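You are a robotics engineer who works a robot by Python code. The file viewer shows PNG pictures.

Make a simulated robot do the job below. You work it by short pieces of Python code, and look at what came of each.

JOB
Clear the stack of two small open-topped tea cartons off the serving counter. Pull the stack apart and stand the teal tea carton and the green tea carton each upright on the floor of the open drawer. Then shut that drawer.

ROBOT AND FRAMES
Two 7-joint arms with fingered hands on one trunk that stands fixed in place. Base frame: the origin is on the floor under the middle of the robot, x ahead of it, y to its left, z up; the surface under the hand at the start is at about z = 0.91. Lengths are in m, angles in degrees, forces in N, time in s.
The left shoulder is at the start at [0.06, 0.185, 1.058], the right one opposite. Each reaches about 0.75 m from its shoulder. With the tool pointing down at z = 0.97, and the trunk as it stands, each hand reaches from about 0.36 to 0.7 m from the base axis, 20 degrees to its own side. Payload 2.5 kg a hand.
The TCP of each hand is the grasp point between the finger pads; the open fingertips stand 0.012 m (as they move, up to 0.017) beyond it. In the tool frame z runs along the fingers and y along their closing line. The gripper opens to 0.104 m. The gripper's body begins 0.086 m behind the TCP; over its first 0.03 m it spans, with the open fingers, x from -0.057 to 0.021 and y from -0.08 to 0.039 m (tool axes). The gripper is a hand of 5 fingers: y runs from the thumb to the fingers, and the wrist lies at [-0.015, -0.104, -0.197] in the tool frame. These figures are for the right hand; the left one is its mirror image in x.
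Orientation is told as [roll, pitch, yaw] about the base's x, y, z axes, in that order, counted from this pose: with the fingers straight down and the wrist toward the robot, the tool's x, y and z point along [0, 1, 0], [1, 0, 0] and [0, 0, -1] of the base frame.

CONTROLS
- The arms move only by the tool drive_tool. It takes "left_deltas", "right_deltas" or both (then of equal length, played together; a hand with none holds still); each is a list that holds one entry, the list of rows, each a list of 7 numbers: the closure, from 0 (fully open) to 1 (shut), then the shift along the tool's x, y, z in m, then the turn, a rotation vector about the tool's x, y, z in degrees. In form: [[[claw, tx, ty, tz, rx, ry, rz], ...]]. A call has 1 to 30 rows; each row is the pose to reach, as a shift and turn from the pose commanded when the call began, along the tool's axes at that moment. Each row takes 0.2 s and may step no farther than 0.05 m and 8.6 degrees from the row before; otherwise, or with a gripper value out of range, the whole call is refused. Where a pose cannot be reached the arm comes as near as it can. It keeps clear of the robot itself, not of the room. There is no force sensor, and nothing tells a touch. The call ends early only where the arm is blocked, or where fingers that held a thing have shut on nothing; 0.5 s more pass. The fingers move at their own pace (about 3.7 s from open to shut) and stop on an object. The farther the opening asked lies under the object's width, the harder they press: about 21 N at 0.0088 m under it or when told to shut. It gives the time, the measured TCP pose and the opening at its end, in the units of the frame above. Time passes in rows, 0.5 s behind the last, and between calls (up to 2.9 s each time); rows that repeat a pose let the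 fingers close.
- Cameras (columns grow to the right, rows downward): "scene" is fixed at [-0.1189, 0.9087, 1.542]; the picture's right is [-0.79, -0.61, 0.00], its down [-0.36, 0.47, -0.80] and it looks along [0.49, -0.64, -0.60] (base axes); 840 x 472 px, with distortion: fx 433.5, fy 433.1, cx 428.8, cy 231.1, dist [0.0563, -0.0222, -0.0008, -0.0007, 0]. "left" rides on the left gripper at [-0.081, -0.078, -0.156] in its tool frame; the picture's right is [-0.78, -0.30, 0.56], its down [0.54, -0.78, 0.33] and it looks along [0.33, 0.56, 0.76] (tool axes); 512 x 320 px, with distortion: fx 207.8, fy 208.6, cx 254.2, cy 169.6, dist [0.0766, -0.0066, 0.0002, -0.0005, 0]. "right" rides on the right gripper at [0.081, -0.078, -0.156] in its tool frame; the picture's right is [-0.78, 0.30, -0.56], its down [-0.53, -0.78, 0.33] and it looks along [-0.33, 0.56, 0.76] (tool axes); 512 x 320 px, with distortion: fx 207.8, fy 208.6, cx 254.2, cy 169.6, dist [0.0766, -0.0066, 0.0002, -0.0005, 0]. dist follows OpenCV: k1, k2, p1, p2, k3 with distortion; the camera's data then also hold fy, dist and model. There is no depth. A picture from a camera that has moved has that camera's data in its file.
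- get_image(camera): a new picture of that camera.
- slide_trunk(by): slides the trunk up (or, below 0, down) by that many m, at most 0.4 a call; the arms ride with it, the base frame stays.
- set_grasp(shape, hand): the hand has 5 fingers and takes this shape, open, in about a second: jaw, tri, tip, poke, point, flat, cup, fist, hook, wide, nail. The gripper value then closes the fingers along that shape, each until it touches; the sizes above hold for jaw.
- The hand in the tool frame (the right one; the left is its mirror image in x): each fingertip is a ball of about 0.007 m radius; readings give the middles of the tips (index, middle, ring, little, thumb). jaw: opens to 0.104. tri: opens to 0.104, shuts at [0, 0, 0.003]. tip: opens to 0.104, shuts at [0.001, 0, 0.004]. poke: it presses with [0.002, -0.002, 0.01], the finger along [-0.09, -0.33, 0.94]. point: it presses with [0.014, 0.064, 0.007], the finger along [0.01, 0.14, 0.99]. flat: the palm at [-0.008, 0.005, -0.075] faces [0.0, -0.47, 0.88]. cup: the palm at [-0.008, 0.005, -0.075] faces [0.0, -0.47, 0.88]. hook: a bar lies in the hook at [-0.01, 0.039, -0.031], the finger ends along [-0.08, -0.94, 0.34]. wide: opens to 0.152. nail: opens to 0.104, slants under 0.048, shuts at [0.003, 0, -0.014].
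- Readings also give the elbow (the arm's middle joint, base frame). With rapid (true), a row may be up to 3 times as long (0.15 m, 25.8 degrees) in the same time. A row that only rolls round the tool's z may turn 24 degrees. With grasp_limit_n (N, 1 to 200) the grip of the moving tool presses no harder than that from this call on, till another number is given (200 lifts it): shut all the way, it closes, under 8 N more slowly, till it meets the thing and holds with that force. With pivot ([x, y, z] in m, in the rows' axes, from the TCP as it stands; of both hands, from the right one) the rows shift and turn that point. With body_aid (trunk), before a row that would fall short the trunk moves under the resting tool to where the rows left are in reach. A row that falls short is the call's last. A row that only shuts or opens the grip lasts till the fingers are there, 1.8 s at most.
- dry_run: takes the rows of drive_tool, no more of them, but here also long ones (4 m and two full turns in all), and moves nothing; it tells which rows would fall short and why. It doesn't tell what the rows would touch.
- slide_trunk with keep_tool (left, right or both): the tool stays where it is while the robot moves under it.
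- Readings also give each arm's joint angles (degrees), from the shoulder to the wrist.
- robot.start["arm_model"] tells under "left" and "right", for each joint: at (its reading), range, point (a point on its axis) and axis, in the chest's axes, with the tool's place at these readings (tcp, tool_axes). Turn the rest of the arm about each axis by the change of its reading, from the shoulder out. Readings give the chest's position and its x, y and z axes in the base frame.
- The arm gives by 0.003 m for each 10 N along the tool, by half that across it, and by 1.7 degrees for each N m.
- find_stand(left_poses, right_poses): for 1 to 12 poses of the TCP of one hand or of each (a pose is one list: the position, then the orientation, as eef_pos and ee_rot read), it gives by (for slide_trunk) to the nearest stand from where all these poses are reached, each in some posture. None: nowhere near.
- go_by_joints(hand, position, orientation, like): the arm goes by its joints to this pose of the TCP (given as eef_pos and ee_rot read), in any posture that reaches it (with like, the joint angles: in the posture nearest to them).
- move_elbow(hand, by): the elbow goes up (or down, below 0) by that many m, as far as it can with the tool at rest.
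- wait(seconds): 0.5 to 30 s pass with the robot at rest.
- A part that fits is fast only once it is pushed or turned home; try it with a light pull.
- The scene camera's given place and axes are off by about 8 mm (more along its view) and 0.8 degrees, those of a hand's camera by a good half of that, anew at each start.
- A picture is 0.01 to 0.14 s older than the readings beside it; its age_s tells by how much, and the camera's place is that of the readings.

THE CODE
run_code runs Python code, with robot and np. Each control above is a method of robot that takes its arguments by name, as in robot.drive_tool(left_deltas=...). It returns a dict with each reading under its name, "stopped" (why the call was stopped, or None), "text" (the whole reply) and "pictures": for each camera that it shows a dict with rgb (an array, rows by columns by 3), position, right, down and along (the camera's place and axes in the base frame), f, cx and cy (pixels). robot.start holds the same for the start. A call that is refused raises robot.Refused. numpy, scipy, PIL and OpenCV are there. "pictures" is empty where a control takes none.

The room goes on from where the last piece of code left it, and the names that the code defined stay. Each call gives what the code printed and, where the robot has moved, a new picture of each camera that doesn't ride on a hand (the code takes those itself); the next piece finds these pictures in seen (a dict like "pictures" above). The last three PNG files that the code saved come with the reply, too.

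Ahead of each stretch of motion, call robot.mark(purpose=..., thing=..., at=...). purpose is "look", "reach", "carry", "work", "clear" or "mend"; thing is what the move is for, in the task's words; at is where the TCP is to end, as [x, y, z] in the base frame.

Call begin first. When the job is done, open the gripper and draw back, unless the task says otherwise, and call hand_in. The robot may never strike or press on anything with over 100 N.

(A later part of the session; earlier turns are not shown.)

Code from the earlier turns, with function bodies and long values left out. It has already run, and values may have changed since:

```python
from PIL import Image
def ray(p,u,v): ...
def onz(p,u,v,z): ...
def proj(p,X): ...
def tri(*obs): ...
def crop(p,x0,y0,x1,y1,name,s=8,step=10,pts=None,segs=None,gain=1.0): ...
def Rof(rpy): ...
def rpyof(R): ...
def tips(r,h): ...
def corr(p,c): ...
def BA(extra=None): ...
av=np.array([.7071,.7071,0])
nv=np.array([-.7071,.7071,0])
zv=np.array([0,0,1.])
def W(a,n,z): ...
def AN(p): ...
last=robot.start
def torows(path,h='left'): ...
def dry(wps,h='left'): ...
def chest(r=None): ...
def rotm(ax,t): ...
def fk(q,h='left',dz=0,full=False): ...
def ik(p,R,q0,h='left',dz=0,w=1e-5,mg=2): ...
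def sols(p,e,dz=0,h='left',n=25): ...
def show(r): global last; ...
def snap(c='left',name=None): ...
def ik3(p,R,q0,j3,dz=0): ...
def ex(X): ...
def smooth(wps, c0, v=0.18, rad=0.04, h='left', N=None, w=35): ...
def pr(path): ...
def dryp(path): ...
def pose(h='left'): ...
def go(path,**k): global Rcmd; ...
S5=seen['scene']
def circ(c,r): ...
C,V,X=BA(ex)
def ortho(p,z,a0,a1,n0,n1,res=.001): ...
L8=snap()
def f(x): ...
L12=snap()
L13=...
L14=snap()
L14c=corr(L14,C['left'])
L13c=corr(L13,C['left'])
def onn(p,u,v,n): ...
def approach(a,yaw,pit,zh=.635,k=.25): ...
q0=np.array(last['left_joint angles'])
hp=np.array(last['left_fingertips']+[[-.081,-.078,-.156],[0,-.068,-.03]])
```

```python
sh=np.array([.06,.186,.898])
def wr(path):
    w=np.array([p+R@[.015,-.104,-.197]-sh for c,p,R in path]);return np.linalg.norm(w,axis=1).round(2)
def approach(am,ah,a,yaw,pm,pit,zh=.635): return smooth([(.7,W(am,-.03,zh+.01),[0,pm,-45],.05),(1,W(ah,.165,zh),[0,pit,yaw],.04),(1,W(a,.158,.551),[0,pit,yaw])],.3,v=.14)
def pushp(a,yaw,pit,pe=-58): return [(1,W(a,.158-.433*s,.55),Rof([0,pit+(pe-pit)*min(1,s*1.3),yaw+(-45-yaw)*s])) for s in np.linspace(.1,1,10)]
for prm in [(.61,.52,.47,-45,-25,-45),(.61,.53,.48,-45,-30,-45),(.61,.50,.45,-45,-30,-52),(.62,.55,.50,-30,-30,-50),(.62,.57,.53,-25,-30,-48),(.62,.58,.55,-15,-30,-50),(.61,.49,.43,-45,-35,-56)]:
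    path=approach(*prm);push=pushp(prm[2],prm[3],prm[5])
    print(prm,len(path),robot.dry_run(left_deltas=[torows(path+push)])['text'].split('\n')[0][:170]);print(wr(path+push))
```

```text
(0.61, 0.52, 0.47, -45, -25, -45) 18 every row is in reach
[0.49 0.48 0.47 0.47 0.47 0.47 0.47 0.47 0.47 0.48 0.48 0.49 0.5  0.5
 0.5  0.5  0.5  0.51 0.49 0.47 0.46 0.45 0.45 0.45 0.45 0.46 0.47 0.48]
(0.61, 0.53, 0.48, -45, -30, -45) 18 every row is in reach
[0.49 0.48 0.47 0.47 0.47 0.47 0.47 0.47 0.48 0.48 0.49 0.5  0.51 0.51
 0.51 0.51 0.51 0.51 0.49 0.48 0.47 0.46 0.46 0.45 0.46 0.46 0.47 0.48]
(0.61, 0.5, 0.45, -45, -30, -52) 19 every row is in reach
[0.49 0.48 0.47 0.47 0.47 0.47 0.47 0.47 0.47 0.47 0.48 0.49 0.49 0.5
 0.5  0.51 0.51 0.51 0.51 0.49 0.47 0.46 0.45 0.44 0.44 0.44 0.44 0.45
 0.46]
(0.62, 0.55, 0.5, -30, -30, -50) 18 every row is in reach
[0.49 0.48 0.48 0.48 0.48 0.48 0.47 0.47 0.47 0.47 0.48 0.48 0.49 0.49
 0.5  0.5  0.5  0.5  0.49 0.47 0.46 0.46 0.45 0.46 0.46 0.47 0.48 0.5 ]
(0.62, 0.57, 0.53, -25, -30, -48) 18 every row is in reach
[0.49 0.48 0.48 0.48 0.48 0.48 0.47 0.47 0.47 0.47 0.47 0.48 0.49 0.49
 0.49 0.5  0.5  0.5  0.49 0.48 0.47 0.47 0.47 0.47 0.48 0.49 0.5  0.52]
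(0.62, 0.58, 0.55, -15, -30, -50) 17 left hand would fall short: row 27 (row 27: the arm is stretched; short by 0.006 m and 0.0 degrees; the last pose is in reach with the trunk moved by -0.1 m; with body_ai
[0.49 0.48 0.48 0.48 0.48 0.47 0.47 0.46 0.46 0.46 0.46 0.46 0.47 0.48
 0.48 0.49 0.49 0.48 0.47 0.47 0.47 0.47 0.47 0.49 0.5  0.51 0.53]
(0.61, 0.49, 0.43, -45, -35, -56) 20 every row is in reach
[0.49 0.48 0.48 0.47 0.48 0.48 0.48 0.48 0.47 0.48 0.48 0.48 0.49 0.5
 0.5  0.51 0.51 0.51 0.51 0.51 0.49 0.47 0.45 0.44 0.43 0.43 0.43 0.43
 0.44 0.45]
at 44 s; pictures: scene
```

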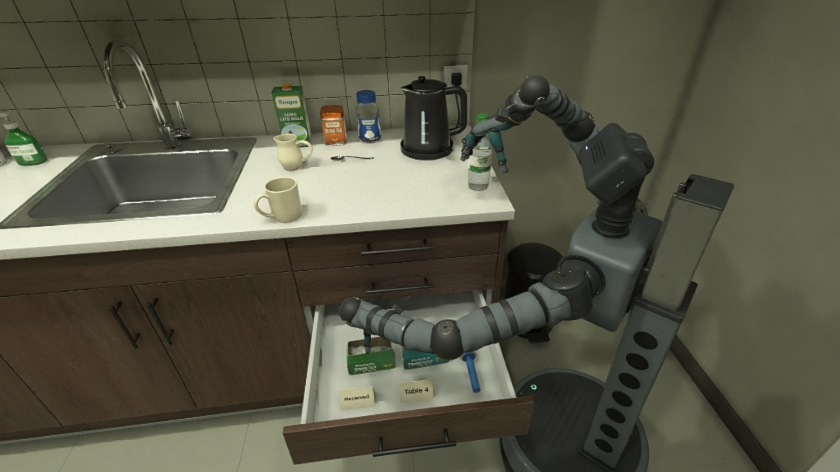

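```python
e45=[0,-45,-45]
path=smooth([(1,W(.61,-.03,.65),[0,-30,-45],.05),(1,W(.53,.165,.64),e45,.035),(1,W(.508,.163,.60),e45)],1,v=.125)
rest=[(1,W(.48,.158,.551),Rof(e45))]+pushp(.48,-45,-45)
pr(path)
t=robot.dry_run(left_deltas=[torows(path+rest)])['text'];print(t)
if t.startswith('every row'):
    robot.mark(purpose='reach',thing='open drawer',at=[float(x) for x in W(.48,.15,.551)])
    go(path,grasp_limit_n=200);print(last['left_elbow']);L15=snap();R15=snap('right')
```

```text
1.0 [ 0.6192 -0.1138  0.6087] [  0.1  -1.8 -48.8]
   1.0 [ 0.6178 -0.1007  0.6151] [  0.2  -6.2 -48.2]
   1.0 [ 0.6156 -0.0815  0.6246] [  0.3 -12.7 -47.4]
   1.0 [ 0.6133 -0.0618  0.6339] [  0.3 -19.1 -46.5]
   1.0 [ 0.6092 -0.0402  0.6415] [  0.2 -24.9 -45.8]
   1.0 [ 0.6034 -0.0182  0.6461] [  0.1 -29.3 -45.3]
   1.0 [0.5959 0.0037 0.6478] [  0.  -32.4 -45. ]
   1.0 [0.5873 0.0253 0.6472] [  0.  -34.3 -45. ]
   1.0 [0.5785 0.0468 0.6461] [  0.  -35.9 -45. ]
   1.0 [0.5696 0.0683 0.645 ] [  0.  -37.6 -45. ]
   1.0 [0.5608 0.0898 0.6439] [  0.  -39.2 -45. ]
   1.0 [0.552  0.1113 0.6428] [  0.  -40.9 -45. ]
   1.0 [0.5432 0.1328 0.6416] [  0.  -42.5 -45. ]
   1.0 [0.533  0.1532 0.6374] [  0.  -44.1 -45. ]
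   1.0 [0.5216 0.1637 0.6244] [  0. -45. -45.]
   1.0 [0.5142 0.1636 0.6112] [  0. -45. -45.]
   1.0 [0.5097 0.1631 0.6031] [  0. -45. -45.]
   1.0 [0.508 0.163 0.6  ] [  0. -45. -45.]
every row is in reach
left fingertips at the last pose, as now bent (base frame): [[0.554, 0.116, 0.595], [0.566, 0.128, 0.595], [0.576, 0.142, 0.598], [0.575, 0.164, 0.606], [0.515, 0.163, 0.502]]
t 48.8 stopped None
 L [0.2441, 0.4731, 0.6013] [0.5071 0.1619 0.6013] [0.3, -44.7, -44.8] 0.0 [-27.4, 54.9, 36.5, 42.4, 141.7, -103.0, -112.7]
 tips [[-0.0059, 0.0032, 0.0046], [0.0118, 0.0027, 0.0041], [0.0273, 0.0031, -0.0005], [0.0424, 0.0435, -0.0122], [0.0002, -0.0093, 0.0028]]
 R [0.3816, 0.0265, 1.0464] chest [0.0009, 0.0021, 0.8979]
[0.0062, 0.4147, 0.7636]
at 49 s; pictures: scene, left.png, right.png
```

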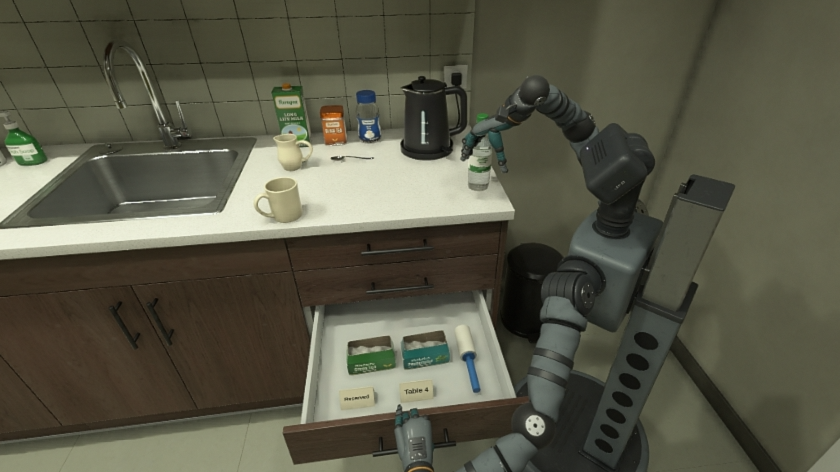

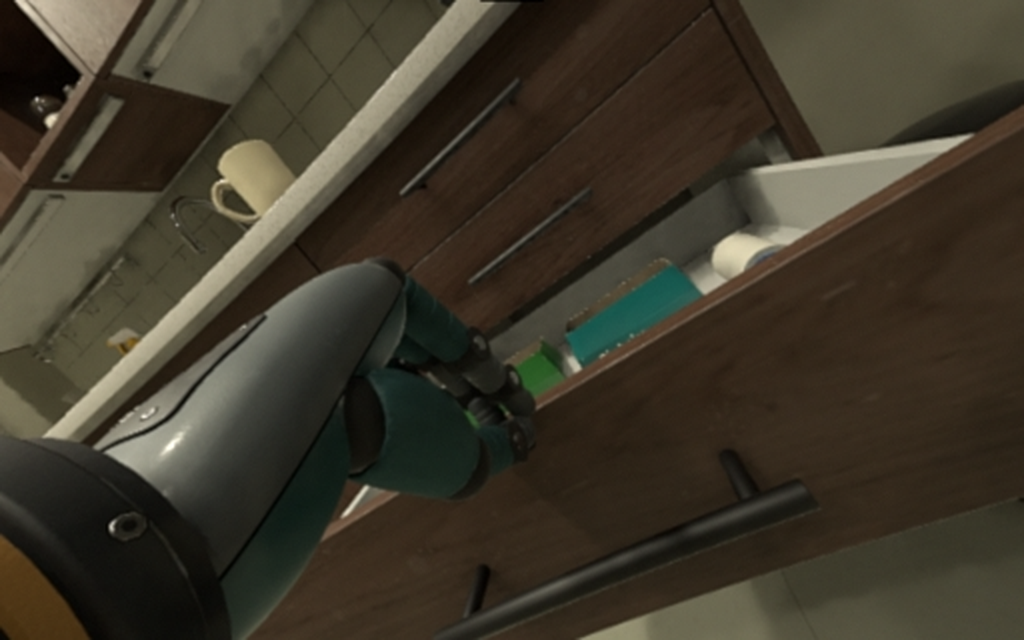

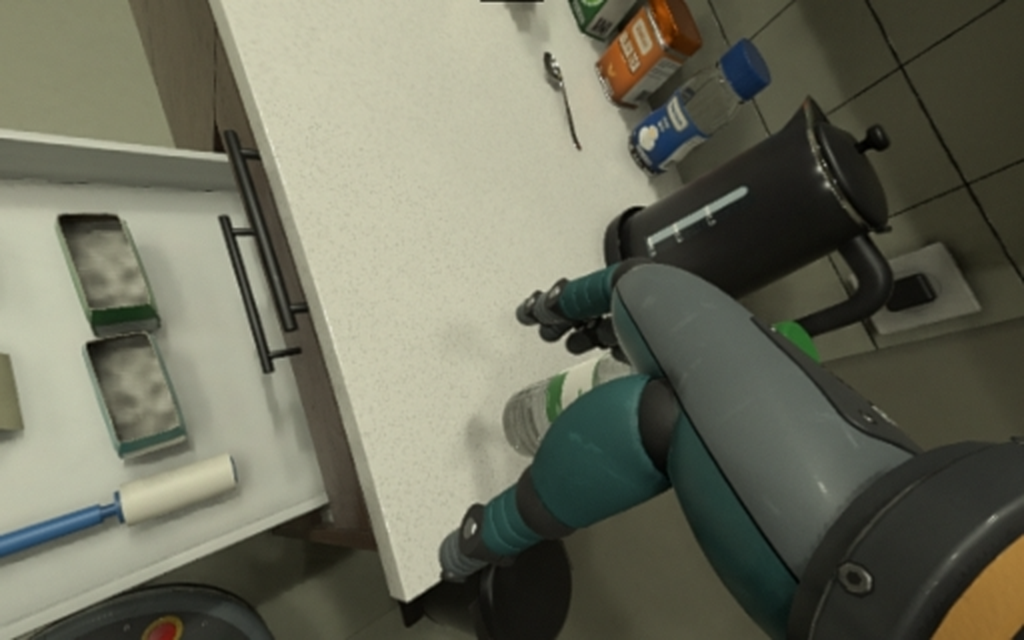

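```python
L15c=corr(L15,C['left'])
segs=[(W(.224,.127,.58),W(.822,.127,.58)),(X['h3l'],X['h3r']),(W(.224,-.273,.585),W(.822,-.273,.585)),(W(.443,.127,.511),W(.443,.168,.511))]
crop(L15c,160,20,512,320,'a.png',3,20,pts=tips(last,'left'),segs=segs,gain=1.6)
print('post foot',AN(tri((L15c,364,229.5),(V['S'],444.7,429))[0]),AN(tri((L15c,241,285.5),(V['S'],380,438))[0]),'bar end',AN(tri((L15c,404,247),(V['S'],455,443),(V['L'],406,303))[0]))
def pz(n):
    s=np.clip((.14-n)/.33,0,1);return (1,W(.48,n,.556+.002*s),Rof([0,-50-20*s,-41]))
ns=[.144,.137,.128,.115]+list(np.linspace(.097,-.205,16))+[-.221,-.232,-.238]
path=[(1,W(.504,.162,.594),Rof([0,-45.5,-44.5])),(1,W(.495,.16,.579),Rof([0,-47,-43.5])),(1,W(.486,.157,.565),Rof([0,-48.5,-42])),(1,W(.481,.151,.558),Rof([0,-49.5,-41.2]))]+[pz(n) for n in ns]
print(len(path),wr(path));dryp(path+[pz(-.27)])
```

```text
post foot [0.4426 0.1302 0.5104] [0.6024 0.1334 0.5138] bar end [0.4232 0.1685 0.5112]
27 [0.51 0.51 0.51 0.51 0.51 0.5  0.5  0.49 0.49 0.48 0.48 0.47 0.47 0.47
 0.46 0.46 0.46 0.46 0.47 0.47 0.47 0.48 0.48 0.49 0.49 0.49 0.49]
every row is in reach
left fingertips at the last pose, as now bent (base frame): [[0.531, 0.141, 0.558], [0.542, 0.154, 0.558], [0.55, 0.168, 0.561], [0.562, 0.179, 0.601], [0.531, 0.149, 0.547]]
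at 49 s; pictures: scene, a.png
```

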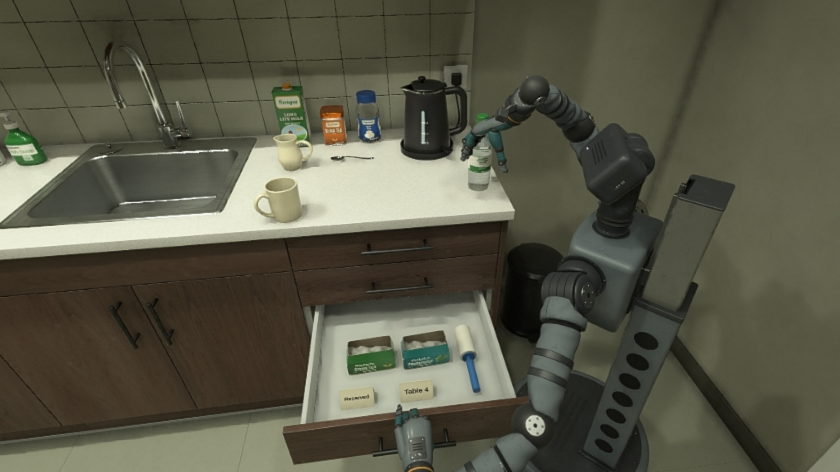

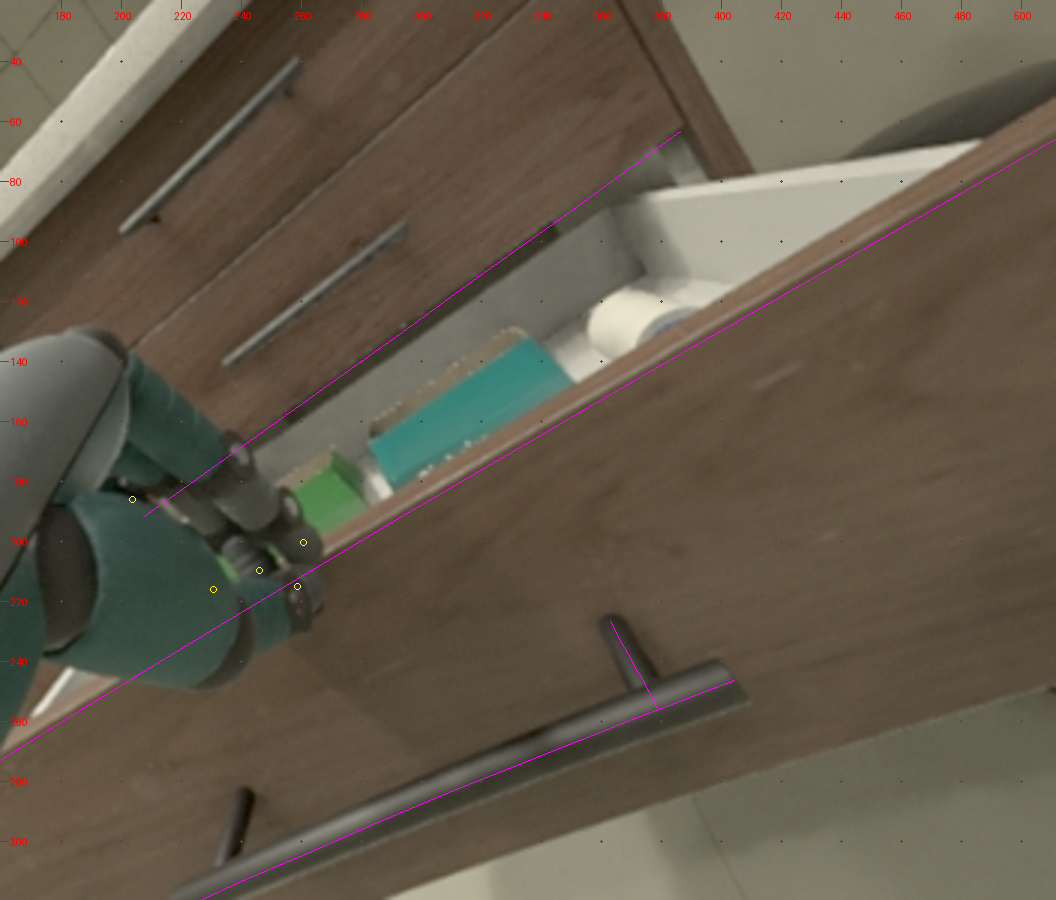

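```python
robot.mark(purpose='work',thing='open drawer',at=[float(x) for x in W(.48,-.259,.558)])
path=path[:4]+[pz(n) for n in [.144,.137,.128,.115,.099,.081,.063,.046,.032,.023,.02]]
go(path);L16=snap();R16=snap('right')
crop(seen['scene'],280,270,540,460,'a.png',4,20,gain=1.3) if False else None
```

```text
t 52.2 stopped None
 L [0.3232, 0.3552, 0.5562] [0.4797 0.0226 0.5562] [-0.3, -56.8, -40.7] 0.0 [-20.2, 34.6, 29.4, 63.3, 139.6, -84.8, -112.9]
 tips [[-0.0057, 0.0016, 0.0032], [0.0104, 0.001, 0.0033], [0.0273, 0.0031, -0.0005], [0.0424, 0.0435, -0.0122], [0.0014, -0.0082, 0.0024]]
 R [0.3813, 0.0266, 1.0465] chest [0.0007, 0.002, 0.8974]
at 52 s; pictures: scene, left.png, right.png
```

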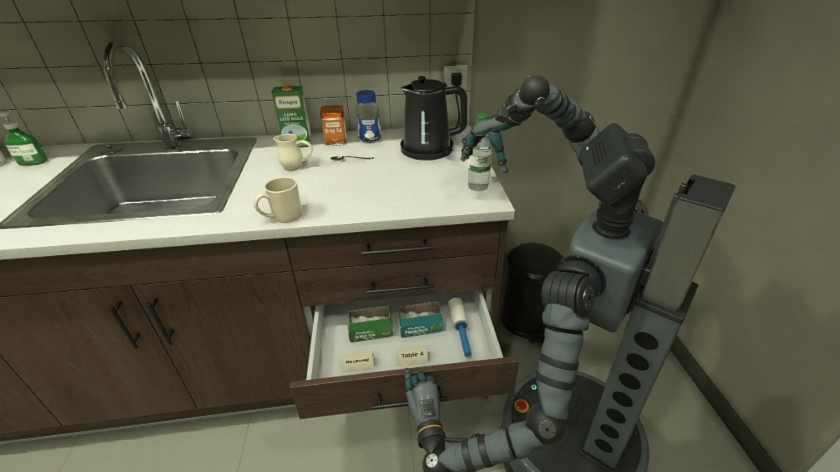

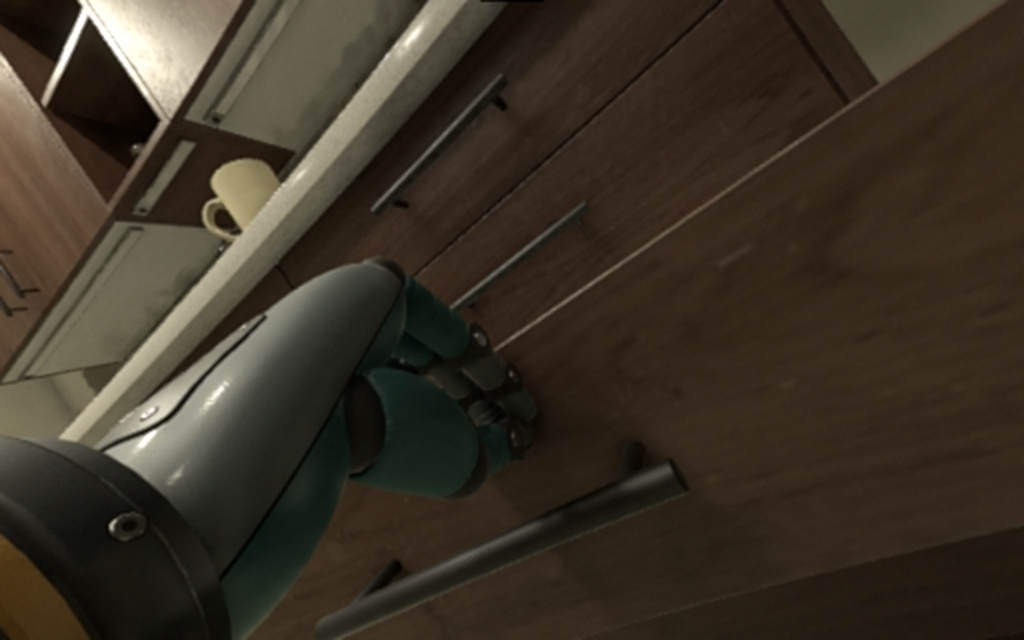

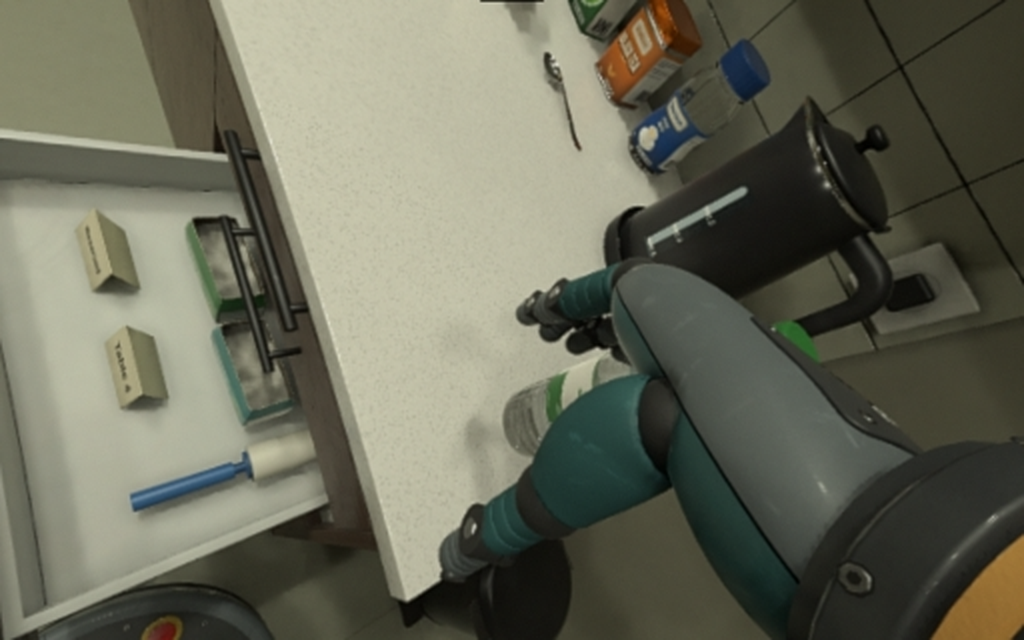

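```python
def ona(p,u,v,a):
    o,d=ray(p,u,v);return o+d*(a-o@av)/(d@av)
print('side top',AN(ona(L15c,440,76,.264)),AN(ona(L15c,380,84,.264)),AN(ona(V['L5'],490,6,.264)),AN(ona(corr(L8,C['left']),450,82,.264)))
path=[pz(n) for n in [.016,.005,-.01]+list(np.linspace(-.028,-.205,11))+[-.221,-.233,-.24,-.243]]
dryp(path+[pz(-.27)])
```

```text
side top [ 0.264  -0.0311  0.5576] [ 0.264  -0.2372  0.5599] [ 0.264  -0.1488  0.5522] [ 0.264  -0.1572  0.5525]
every row is in reach
left fingertips at the last pose, as now bent (base frame): [[0.532, 0.14, 0.557], [0.543, 0.153, 0.557], [0.552, 0.166, 0.561], [0.564, 0.177, 0.602], [0.533, 0.148, 0.549]]
at 52 s; pictures: scene
```

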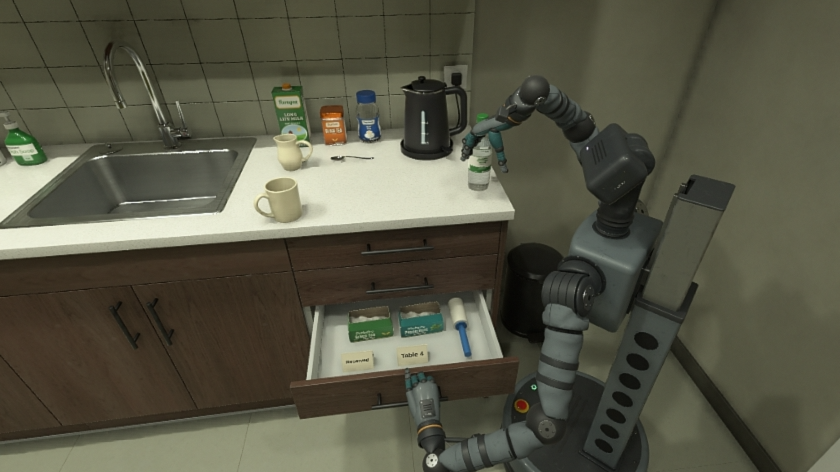

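```python
robot.mark(purpose='work',thing='open drawer',at=[float(x) for x in W(.48,-.261,.558)])
go(path);L17=snap();S17=robot.get_image(camera='scene')['pictures']['scene']
L17c=corr(L17,C['left'])
crop(L17c,160,20,512,320,'a.png',3,20,pts=tips(last,'left'),gain=1.8)
crop(corr(S17,C['scene']),280,230,520,390,'b.png',5,10,pts=[X['h2l'],X['h2r'],X['h2l']-.147*zv,X['h2r']-.147*zv],gain=1.6)
```

```text
t 56.3 stopped None
 L [0.5141, 0.1652, 0.5588] [ 0.4803 -0.2467  0.5588] [0.0, -69.8, -40.8] 0.0009 [13.2, 13.3, 9.8, 51.1, 131.1, -69.4, -123.5]
 tips [[-0.0069, 0.0042, 0.0023], [0.0102, 0.0019, 0.0034], [0.0273, 0.0031, -0.0005], [0.0424, 0.0435, -0.0122], [0.0005, -0.0061, 0.0006]]
 R [0.3816, 0.0262, 1.0463] chest [0.0023, 0.0011, 0.8976]
at 57 s; pictures: scene, left.png, a.png, b.png
```

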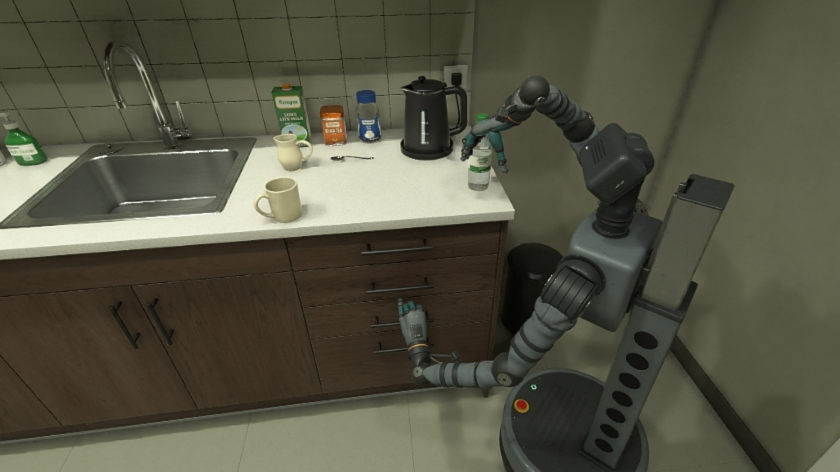

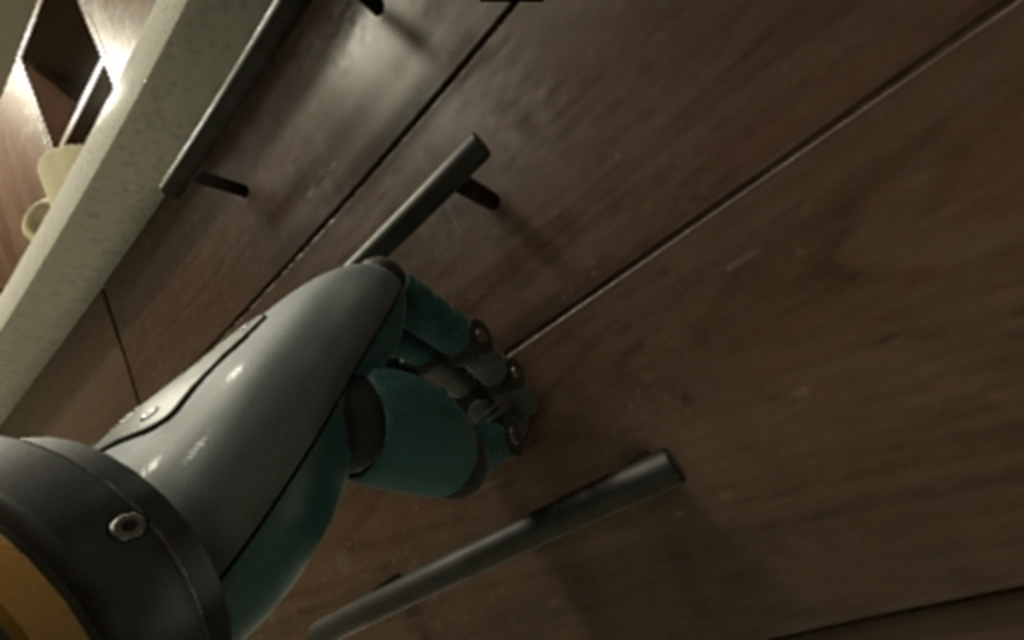

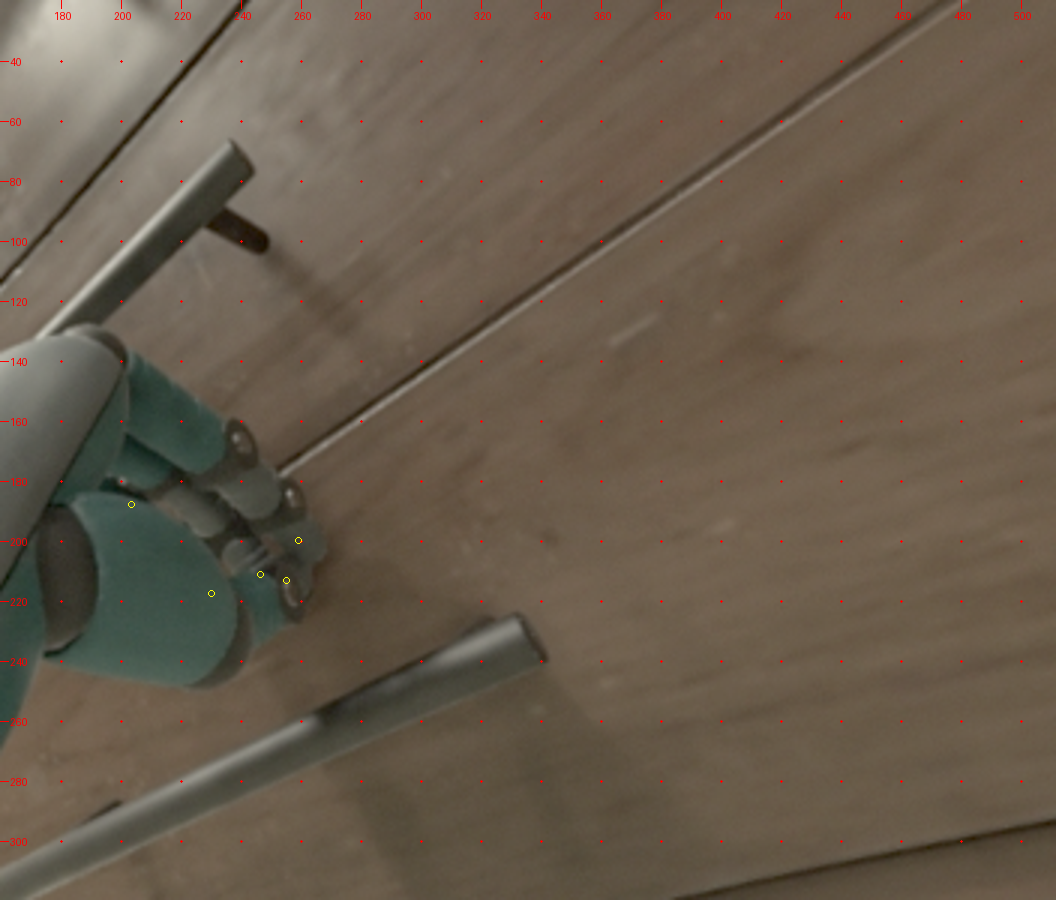

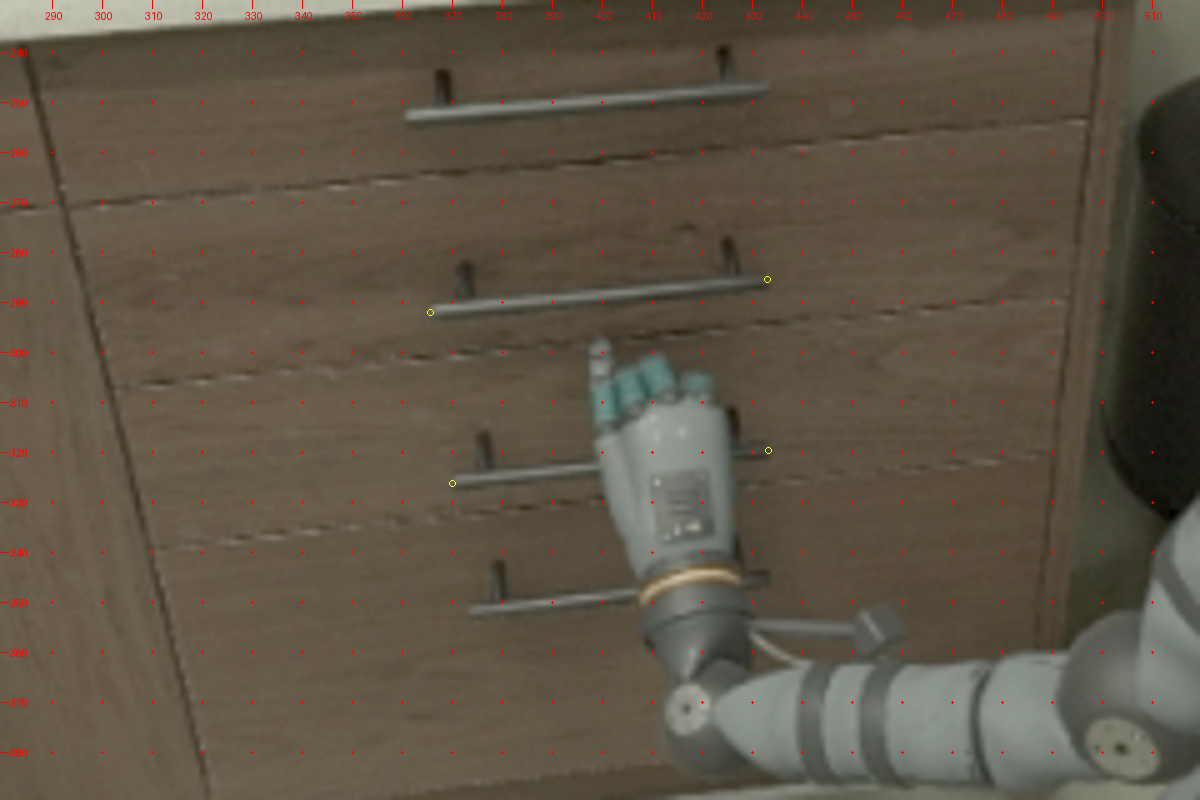

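```python
S17c=corr(S17,C['scene'])
print('h3r',AN(tri((L17c,336.5,231.5),(S17c,433.2,319.7))[0]),'h2r',AN(tri((L17c,240.5,71.5),(S17c,432.9,285.5))[0]))
print('h3l on z',AN(onz(S17c,370.2,326.2,X['h3l'][2])),'h2l',AN(onz(S17c,365.7,291.7,X['h2l'][2])))
print([AN(t) for t in tips(last,'left')])
crop(S17c,285,265,345,360,'a.png',10,10,gain=2)
crop(S17c,460,245,520,345,'b.png',10,10,gain=2)
R17=robot.get_image(camera='right')['pictures']['right'];R17c=corr(R17,C['right'])
crop(R17c,55,0,215,300,'c.png',4,20,pts=[X['h2l'],X['h2r'],X['h2l']-.148*zv,X['h2r']-.148*zv],gain=1.6)
```

```text
h3r [ 0.4227 -0.2301  0.5135] h2r [ 0.4219 -0.2312  0.6599]
h3l on z [ 0.6218 -0.2331  0.5103] h2l [ 0.6223 -0.2332  0.6584]
[array([ 0.4737, -0.2508,  0.5619]), array([ 0.4908, -0.2498,  0.5594]), array([ 0.5076, -0.2453,  0.5619]), array([ 0.5229, -0.2472,  0.6038]), array([ 0.4807, -0.2451,  0.5529])]
at 57 s; pictures: a.png, b.png, c.png
```

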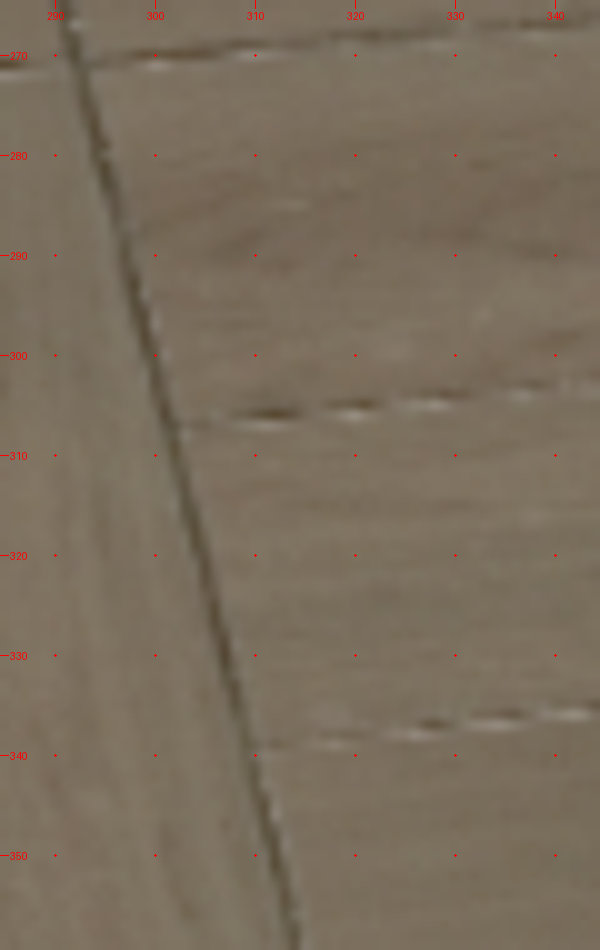

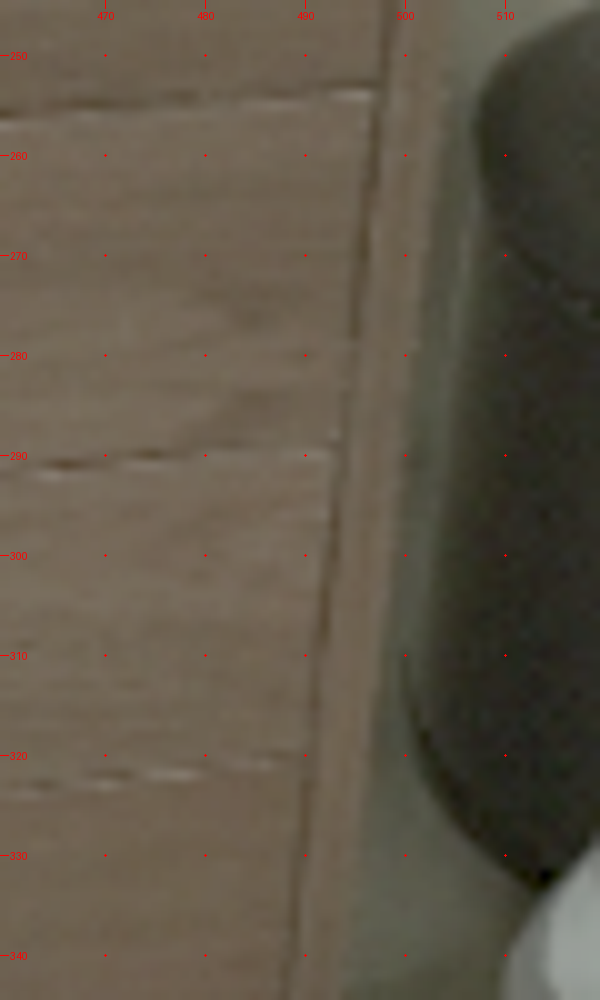

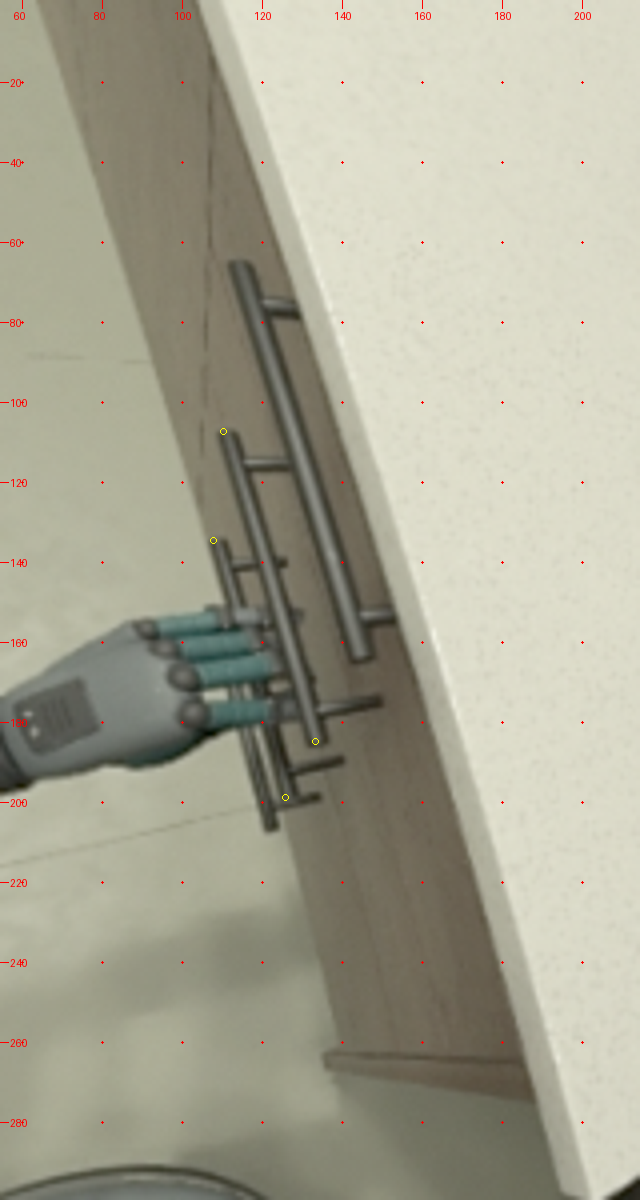

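```python
pe=W(.48,-.06,.62)
path=smooth([(1,W(.48,-.19,.562),[0,-66,-41],.02),(0,pe,[0,-50,-41])],1,v=.07)
path=[(1 if AN(p)[1]<-.195 else 0,p,R) for c,p,R in path]
t=robot.dry_run(left_deltas=[torows(path)])['text'];print(t,len(path))
if t.startswith('every row'):
    robot.mark(purpose='clear',thing='drawer',at=[float(x) for x in pe])
    go(path);L18=snap()
    S18=robot.get_image(camera='scene')['pictures']['scene']
    im=np.vstack([S5['rgb'][60:240,230:530],S18['rgb'][60:400,230:530]]);Image.fromarray(im).resize((900,1560),Image.BICUBIC).save('a.png')
```

```text
every row is in reach
left fingertips at the last pose, as now bent (base frame): [[0.378, 0.289, 0.617], [0.392, 0.304, 0.619], [0.402, 0.316, 0.622], [0.424, 0.318, 0.659], [0.382, 0.298, 0.622]] 18
t 60.6 stopped None
 L [0.3814, 0.2982, 0.6191] [ 0.4805 -0.0588  0.6191] [0.0, -50.2, -40.8] 0.0968 [-24.6, 37.6, 26.8, 93.6, 132.5, -59.4, -93.6]
 tips [[-0.0055, 0.0598, 0.0031], [0.0116, 0.058, 0.0041], [0.027, 0.0587, -0.0002], [0.0428, 0.0575, -0.0181], [-0.0002, -0.0589, 0.001]]
 R [0.3816, 0.0265, 1.0464] chest [0.002, 0.0004, 0.8971]
at 61 s; pictures: scene, left.png, a.png
```

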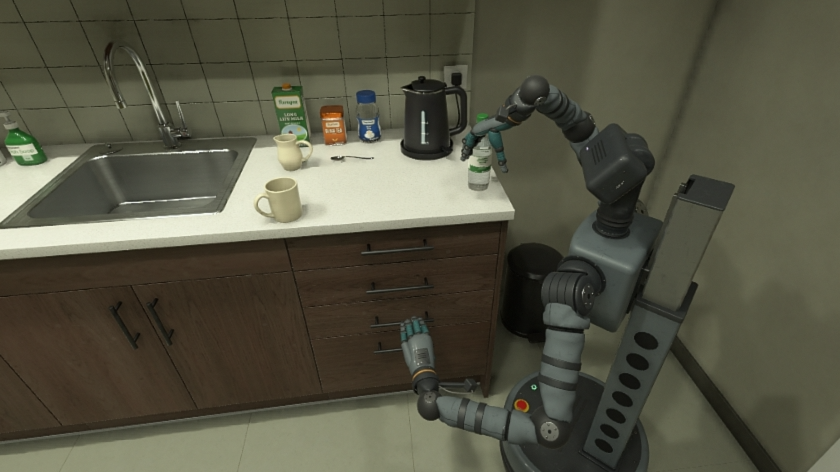

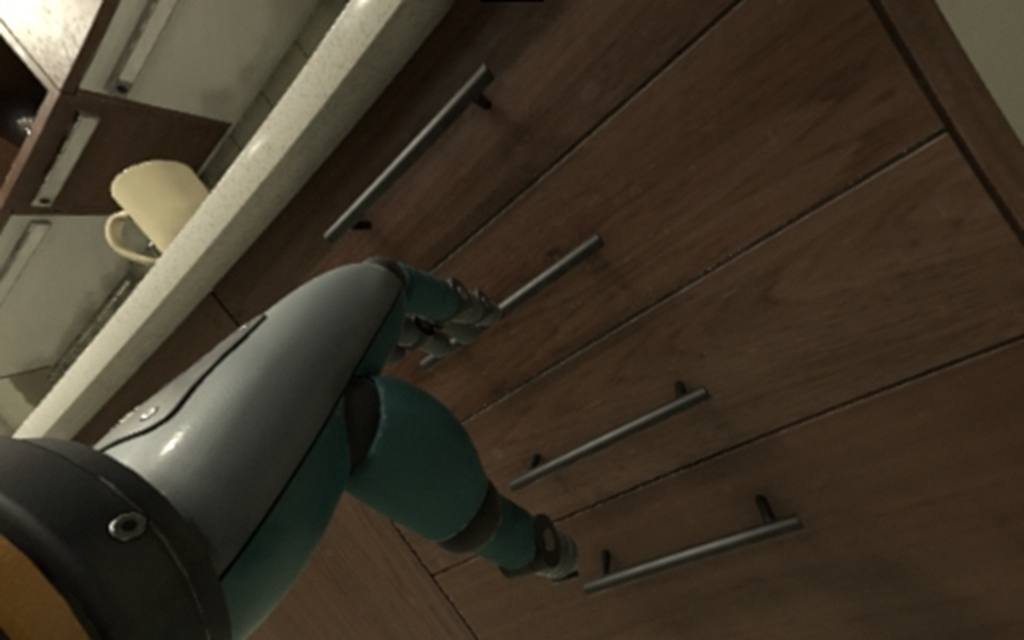

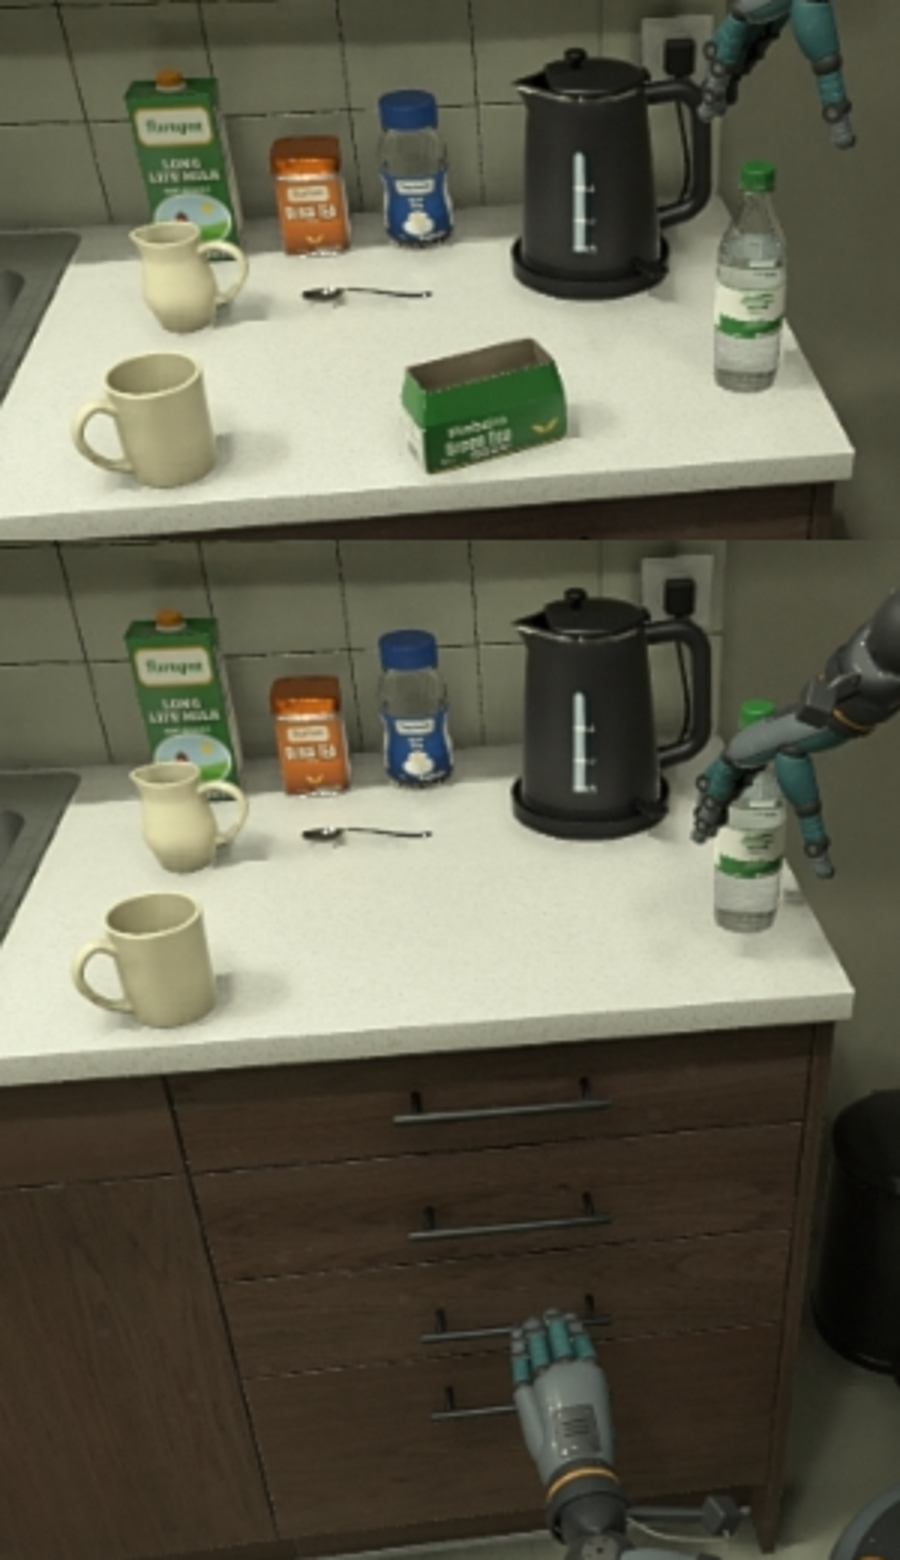

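Request:
hand_in()

```text
Handed in.
```

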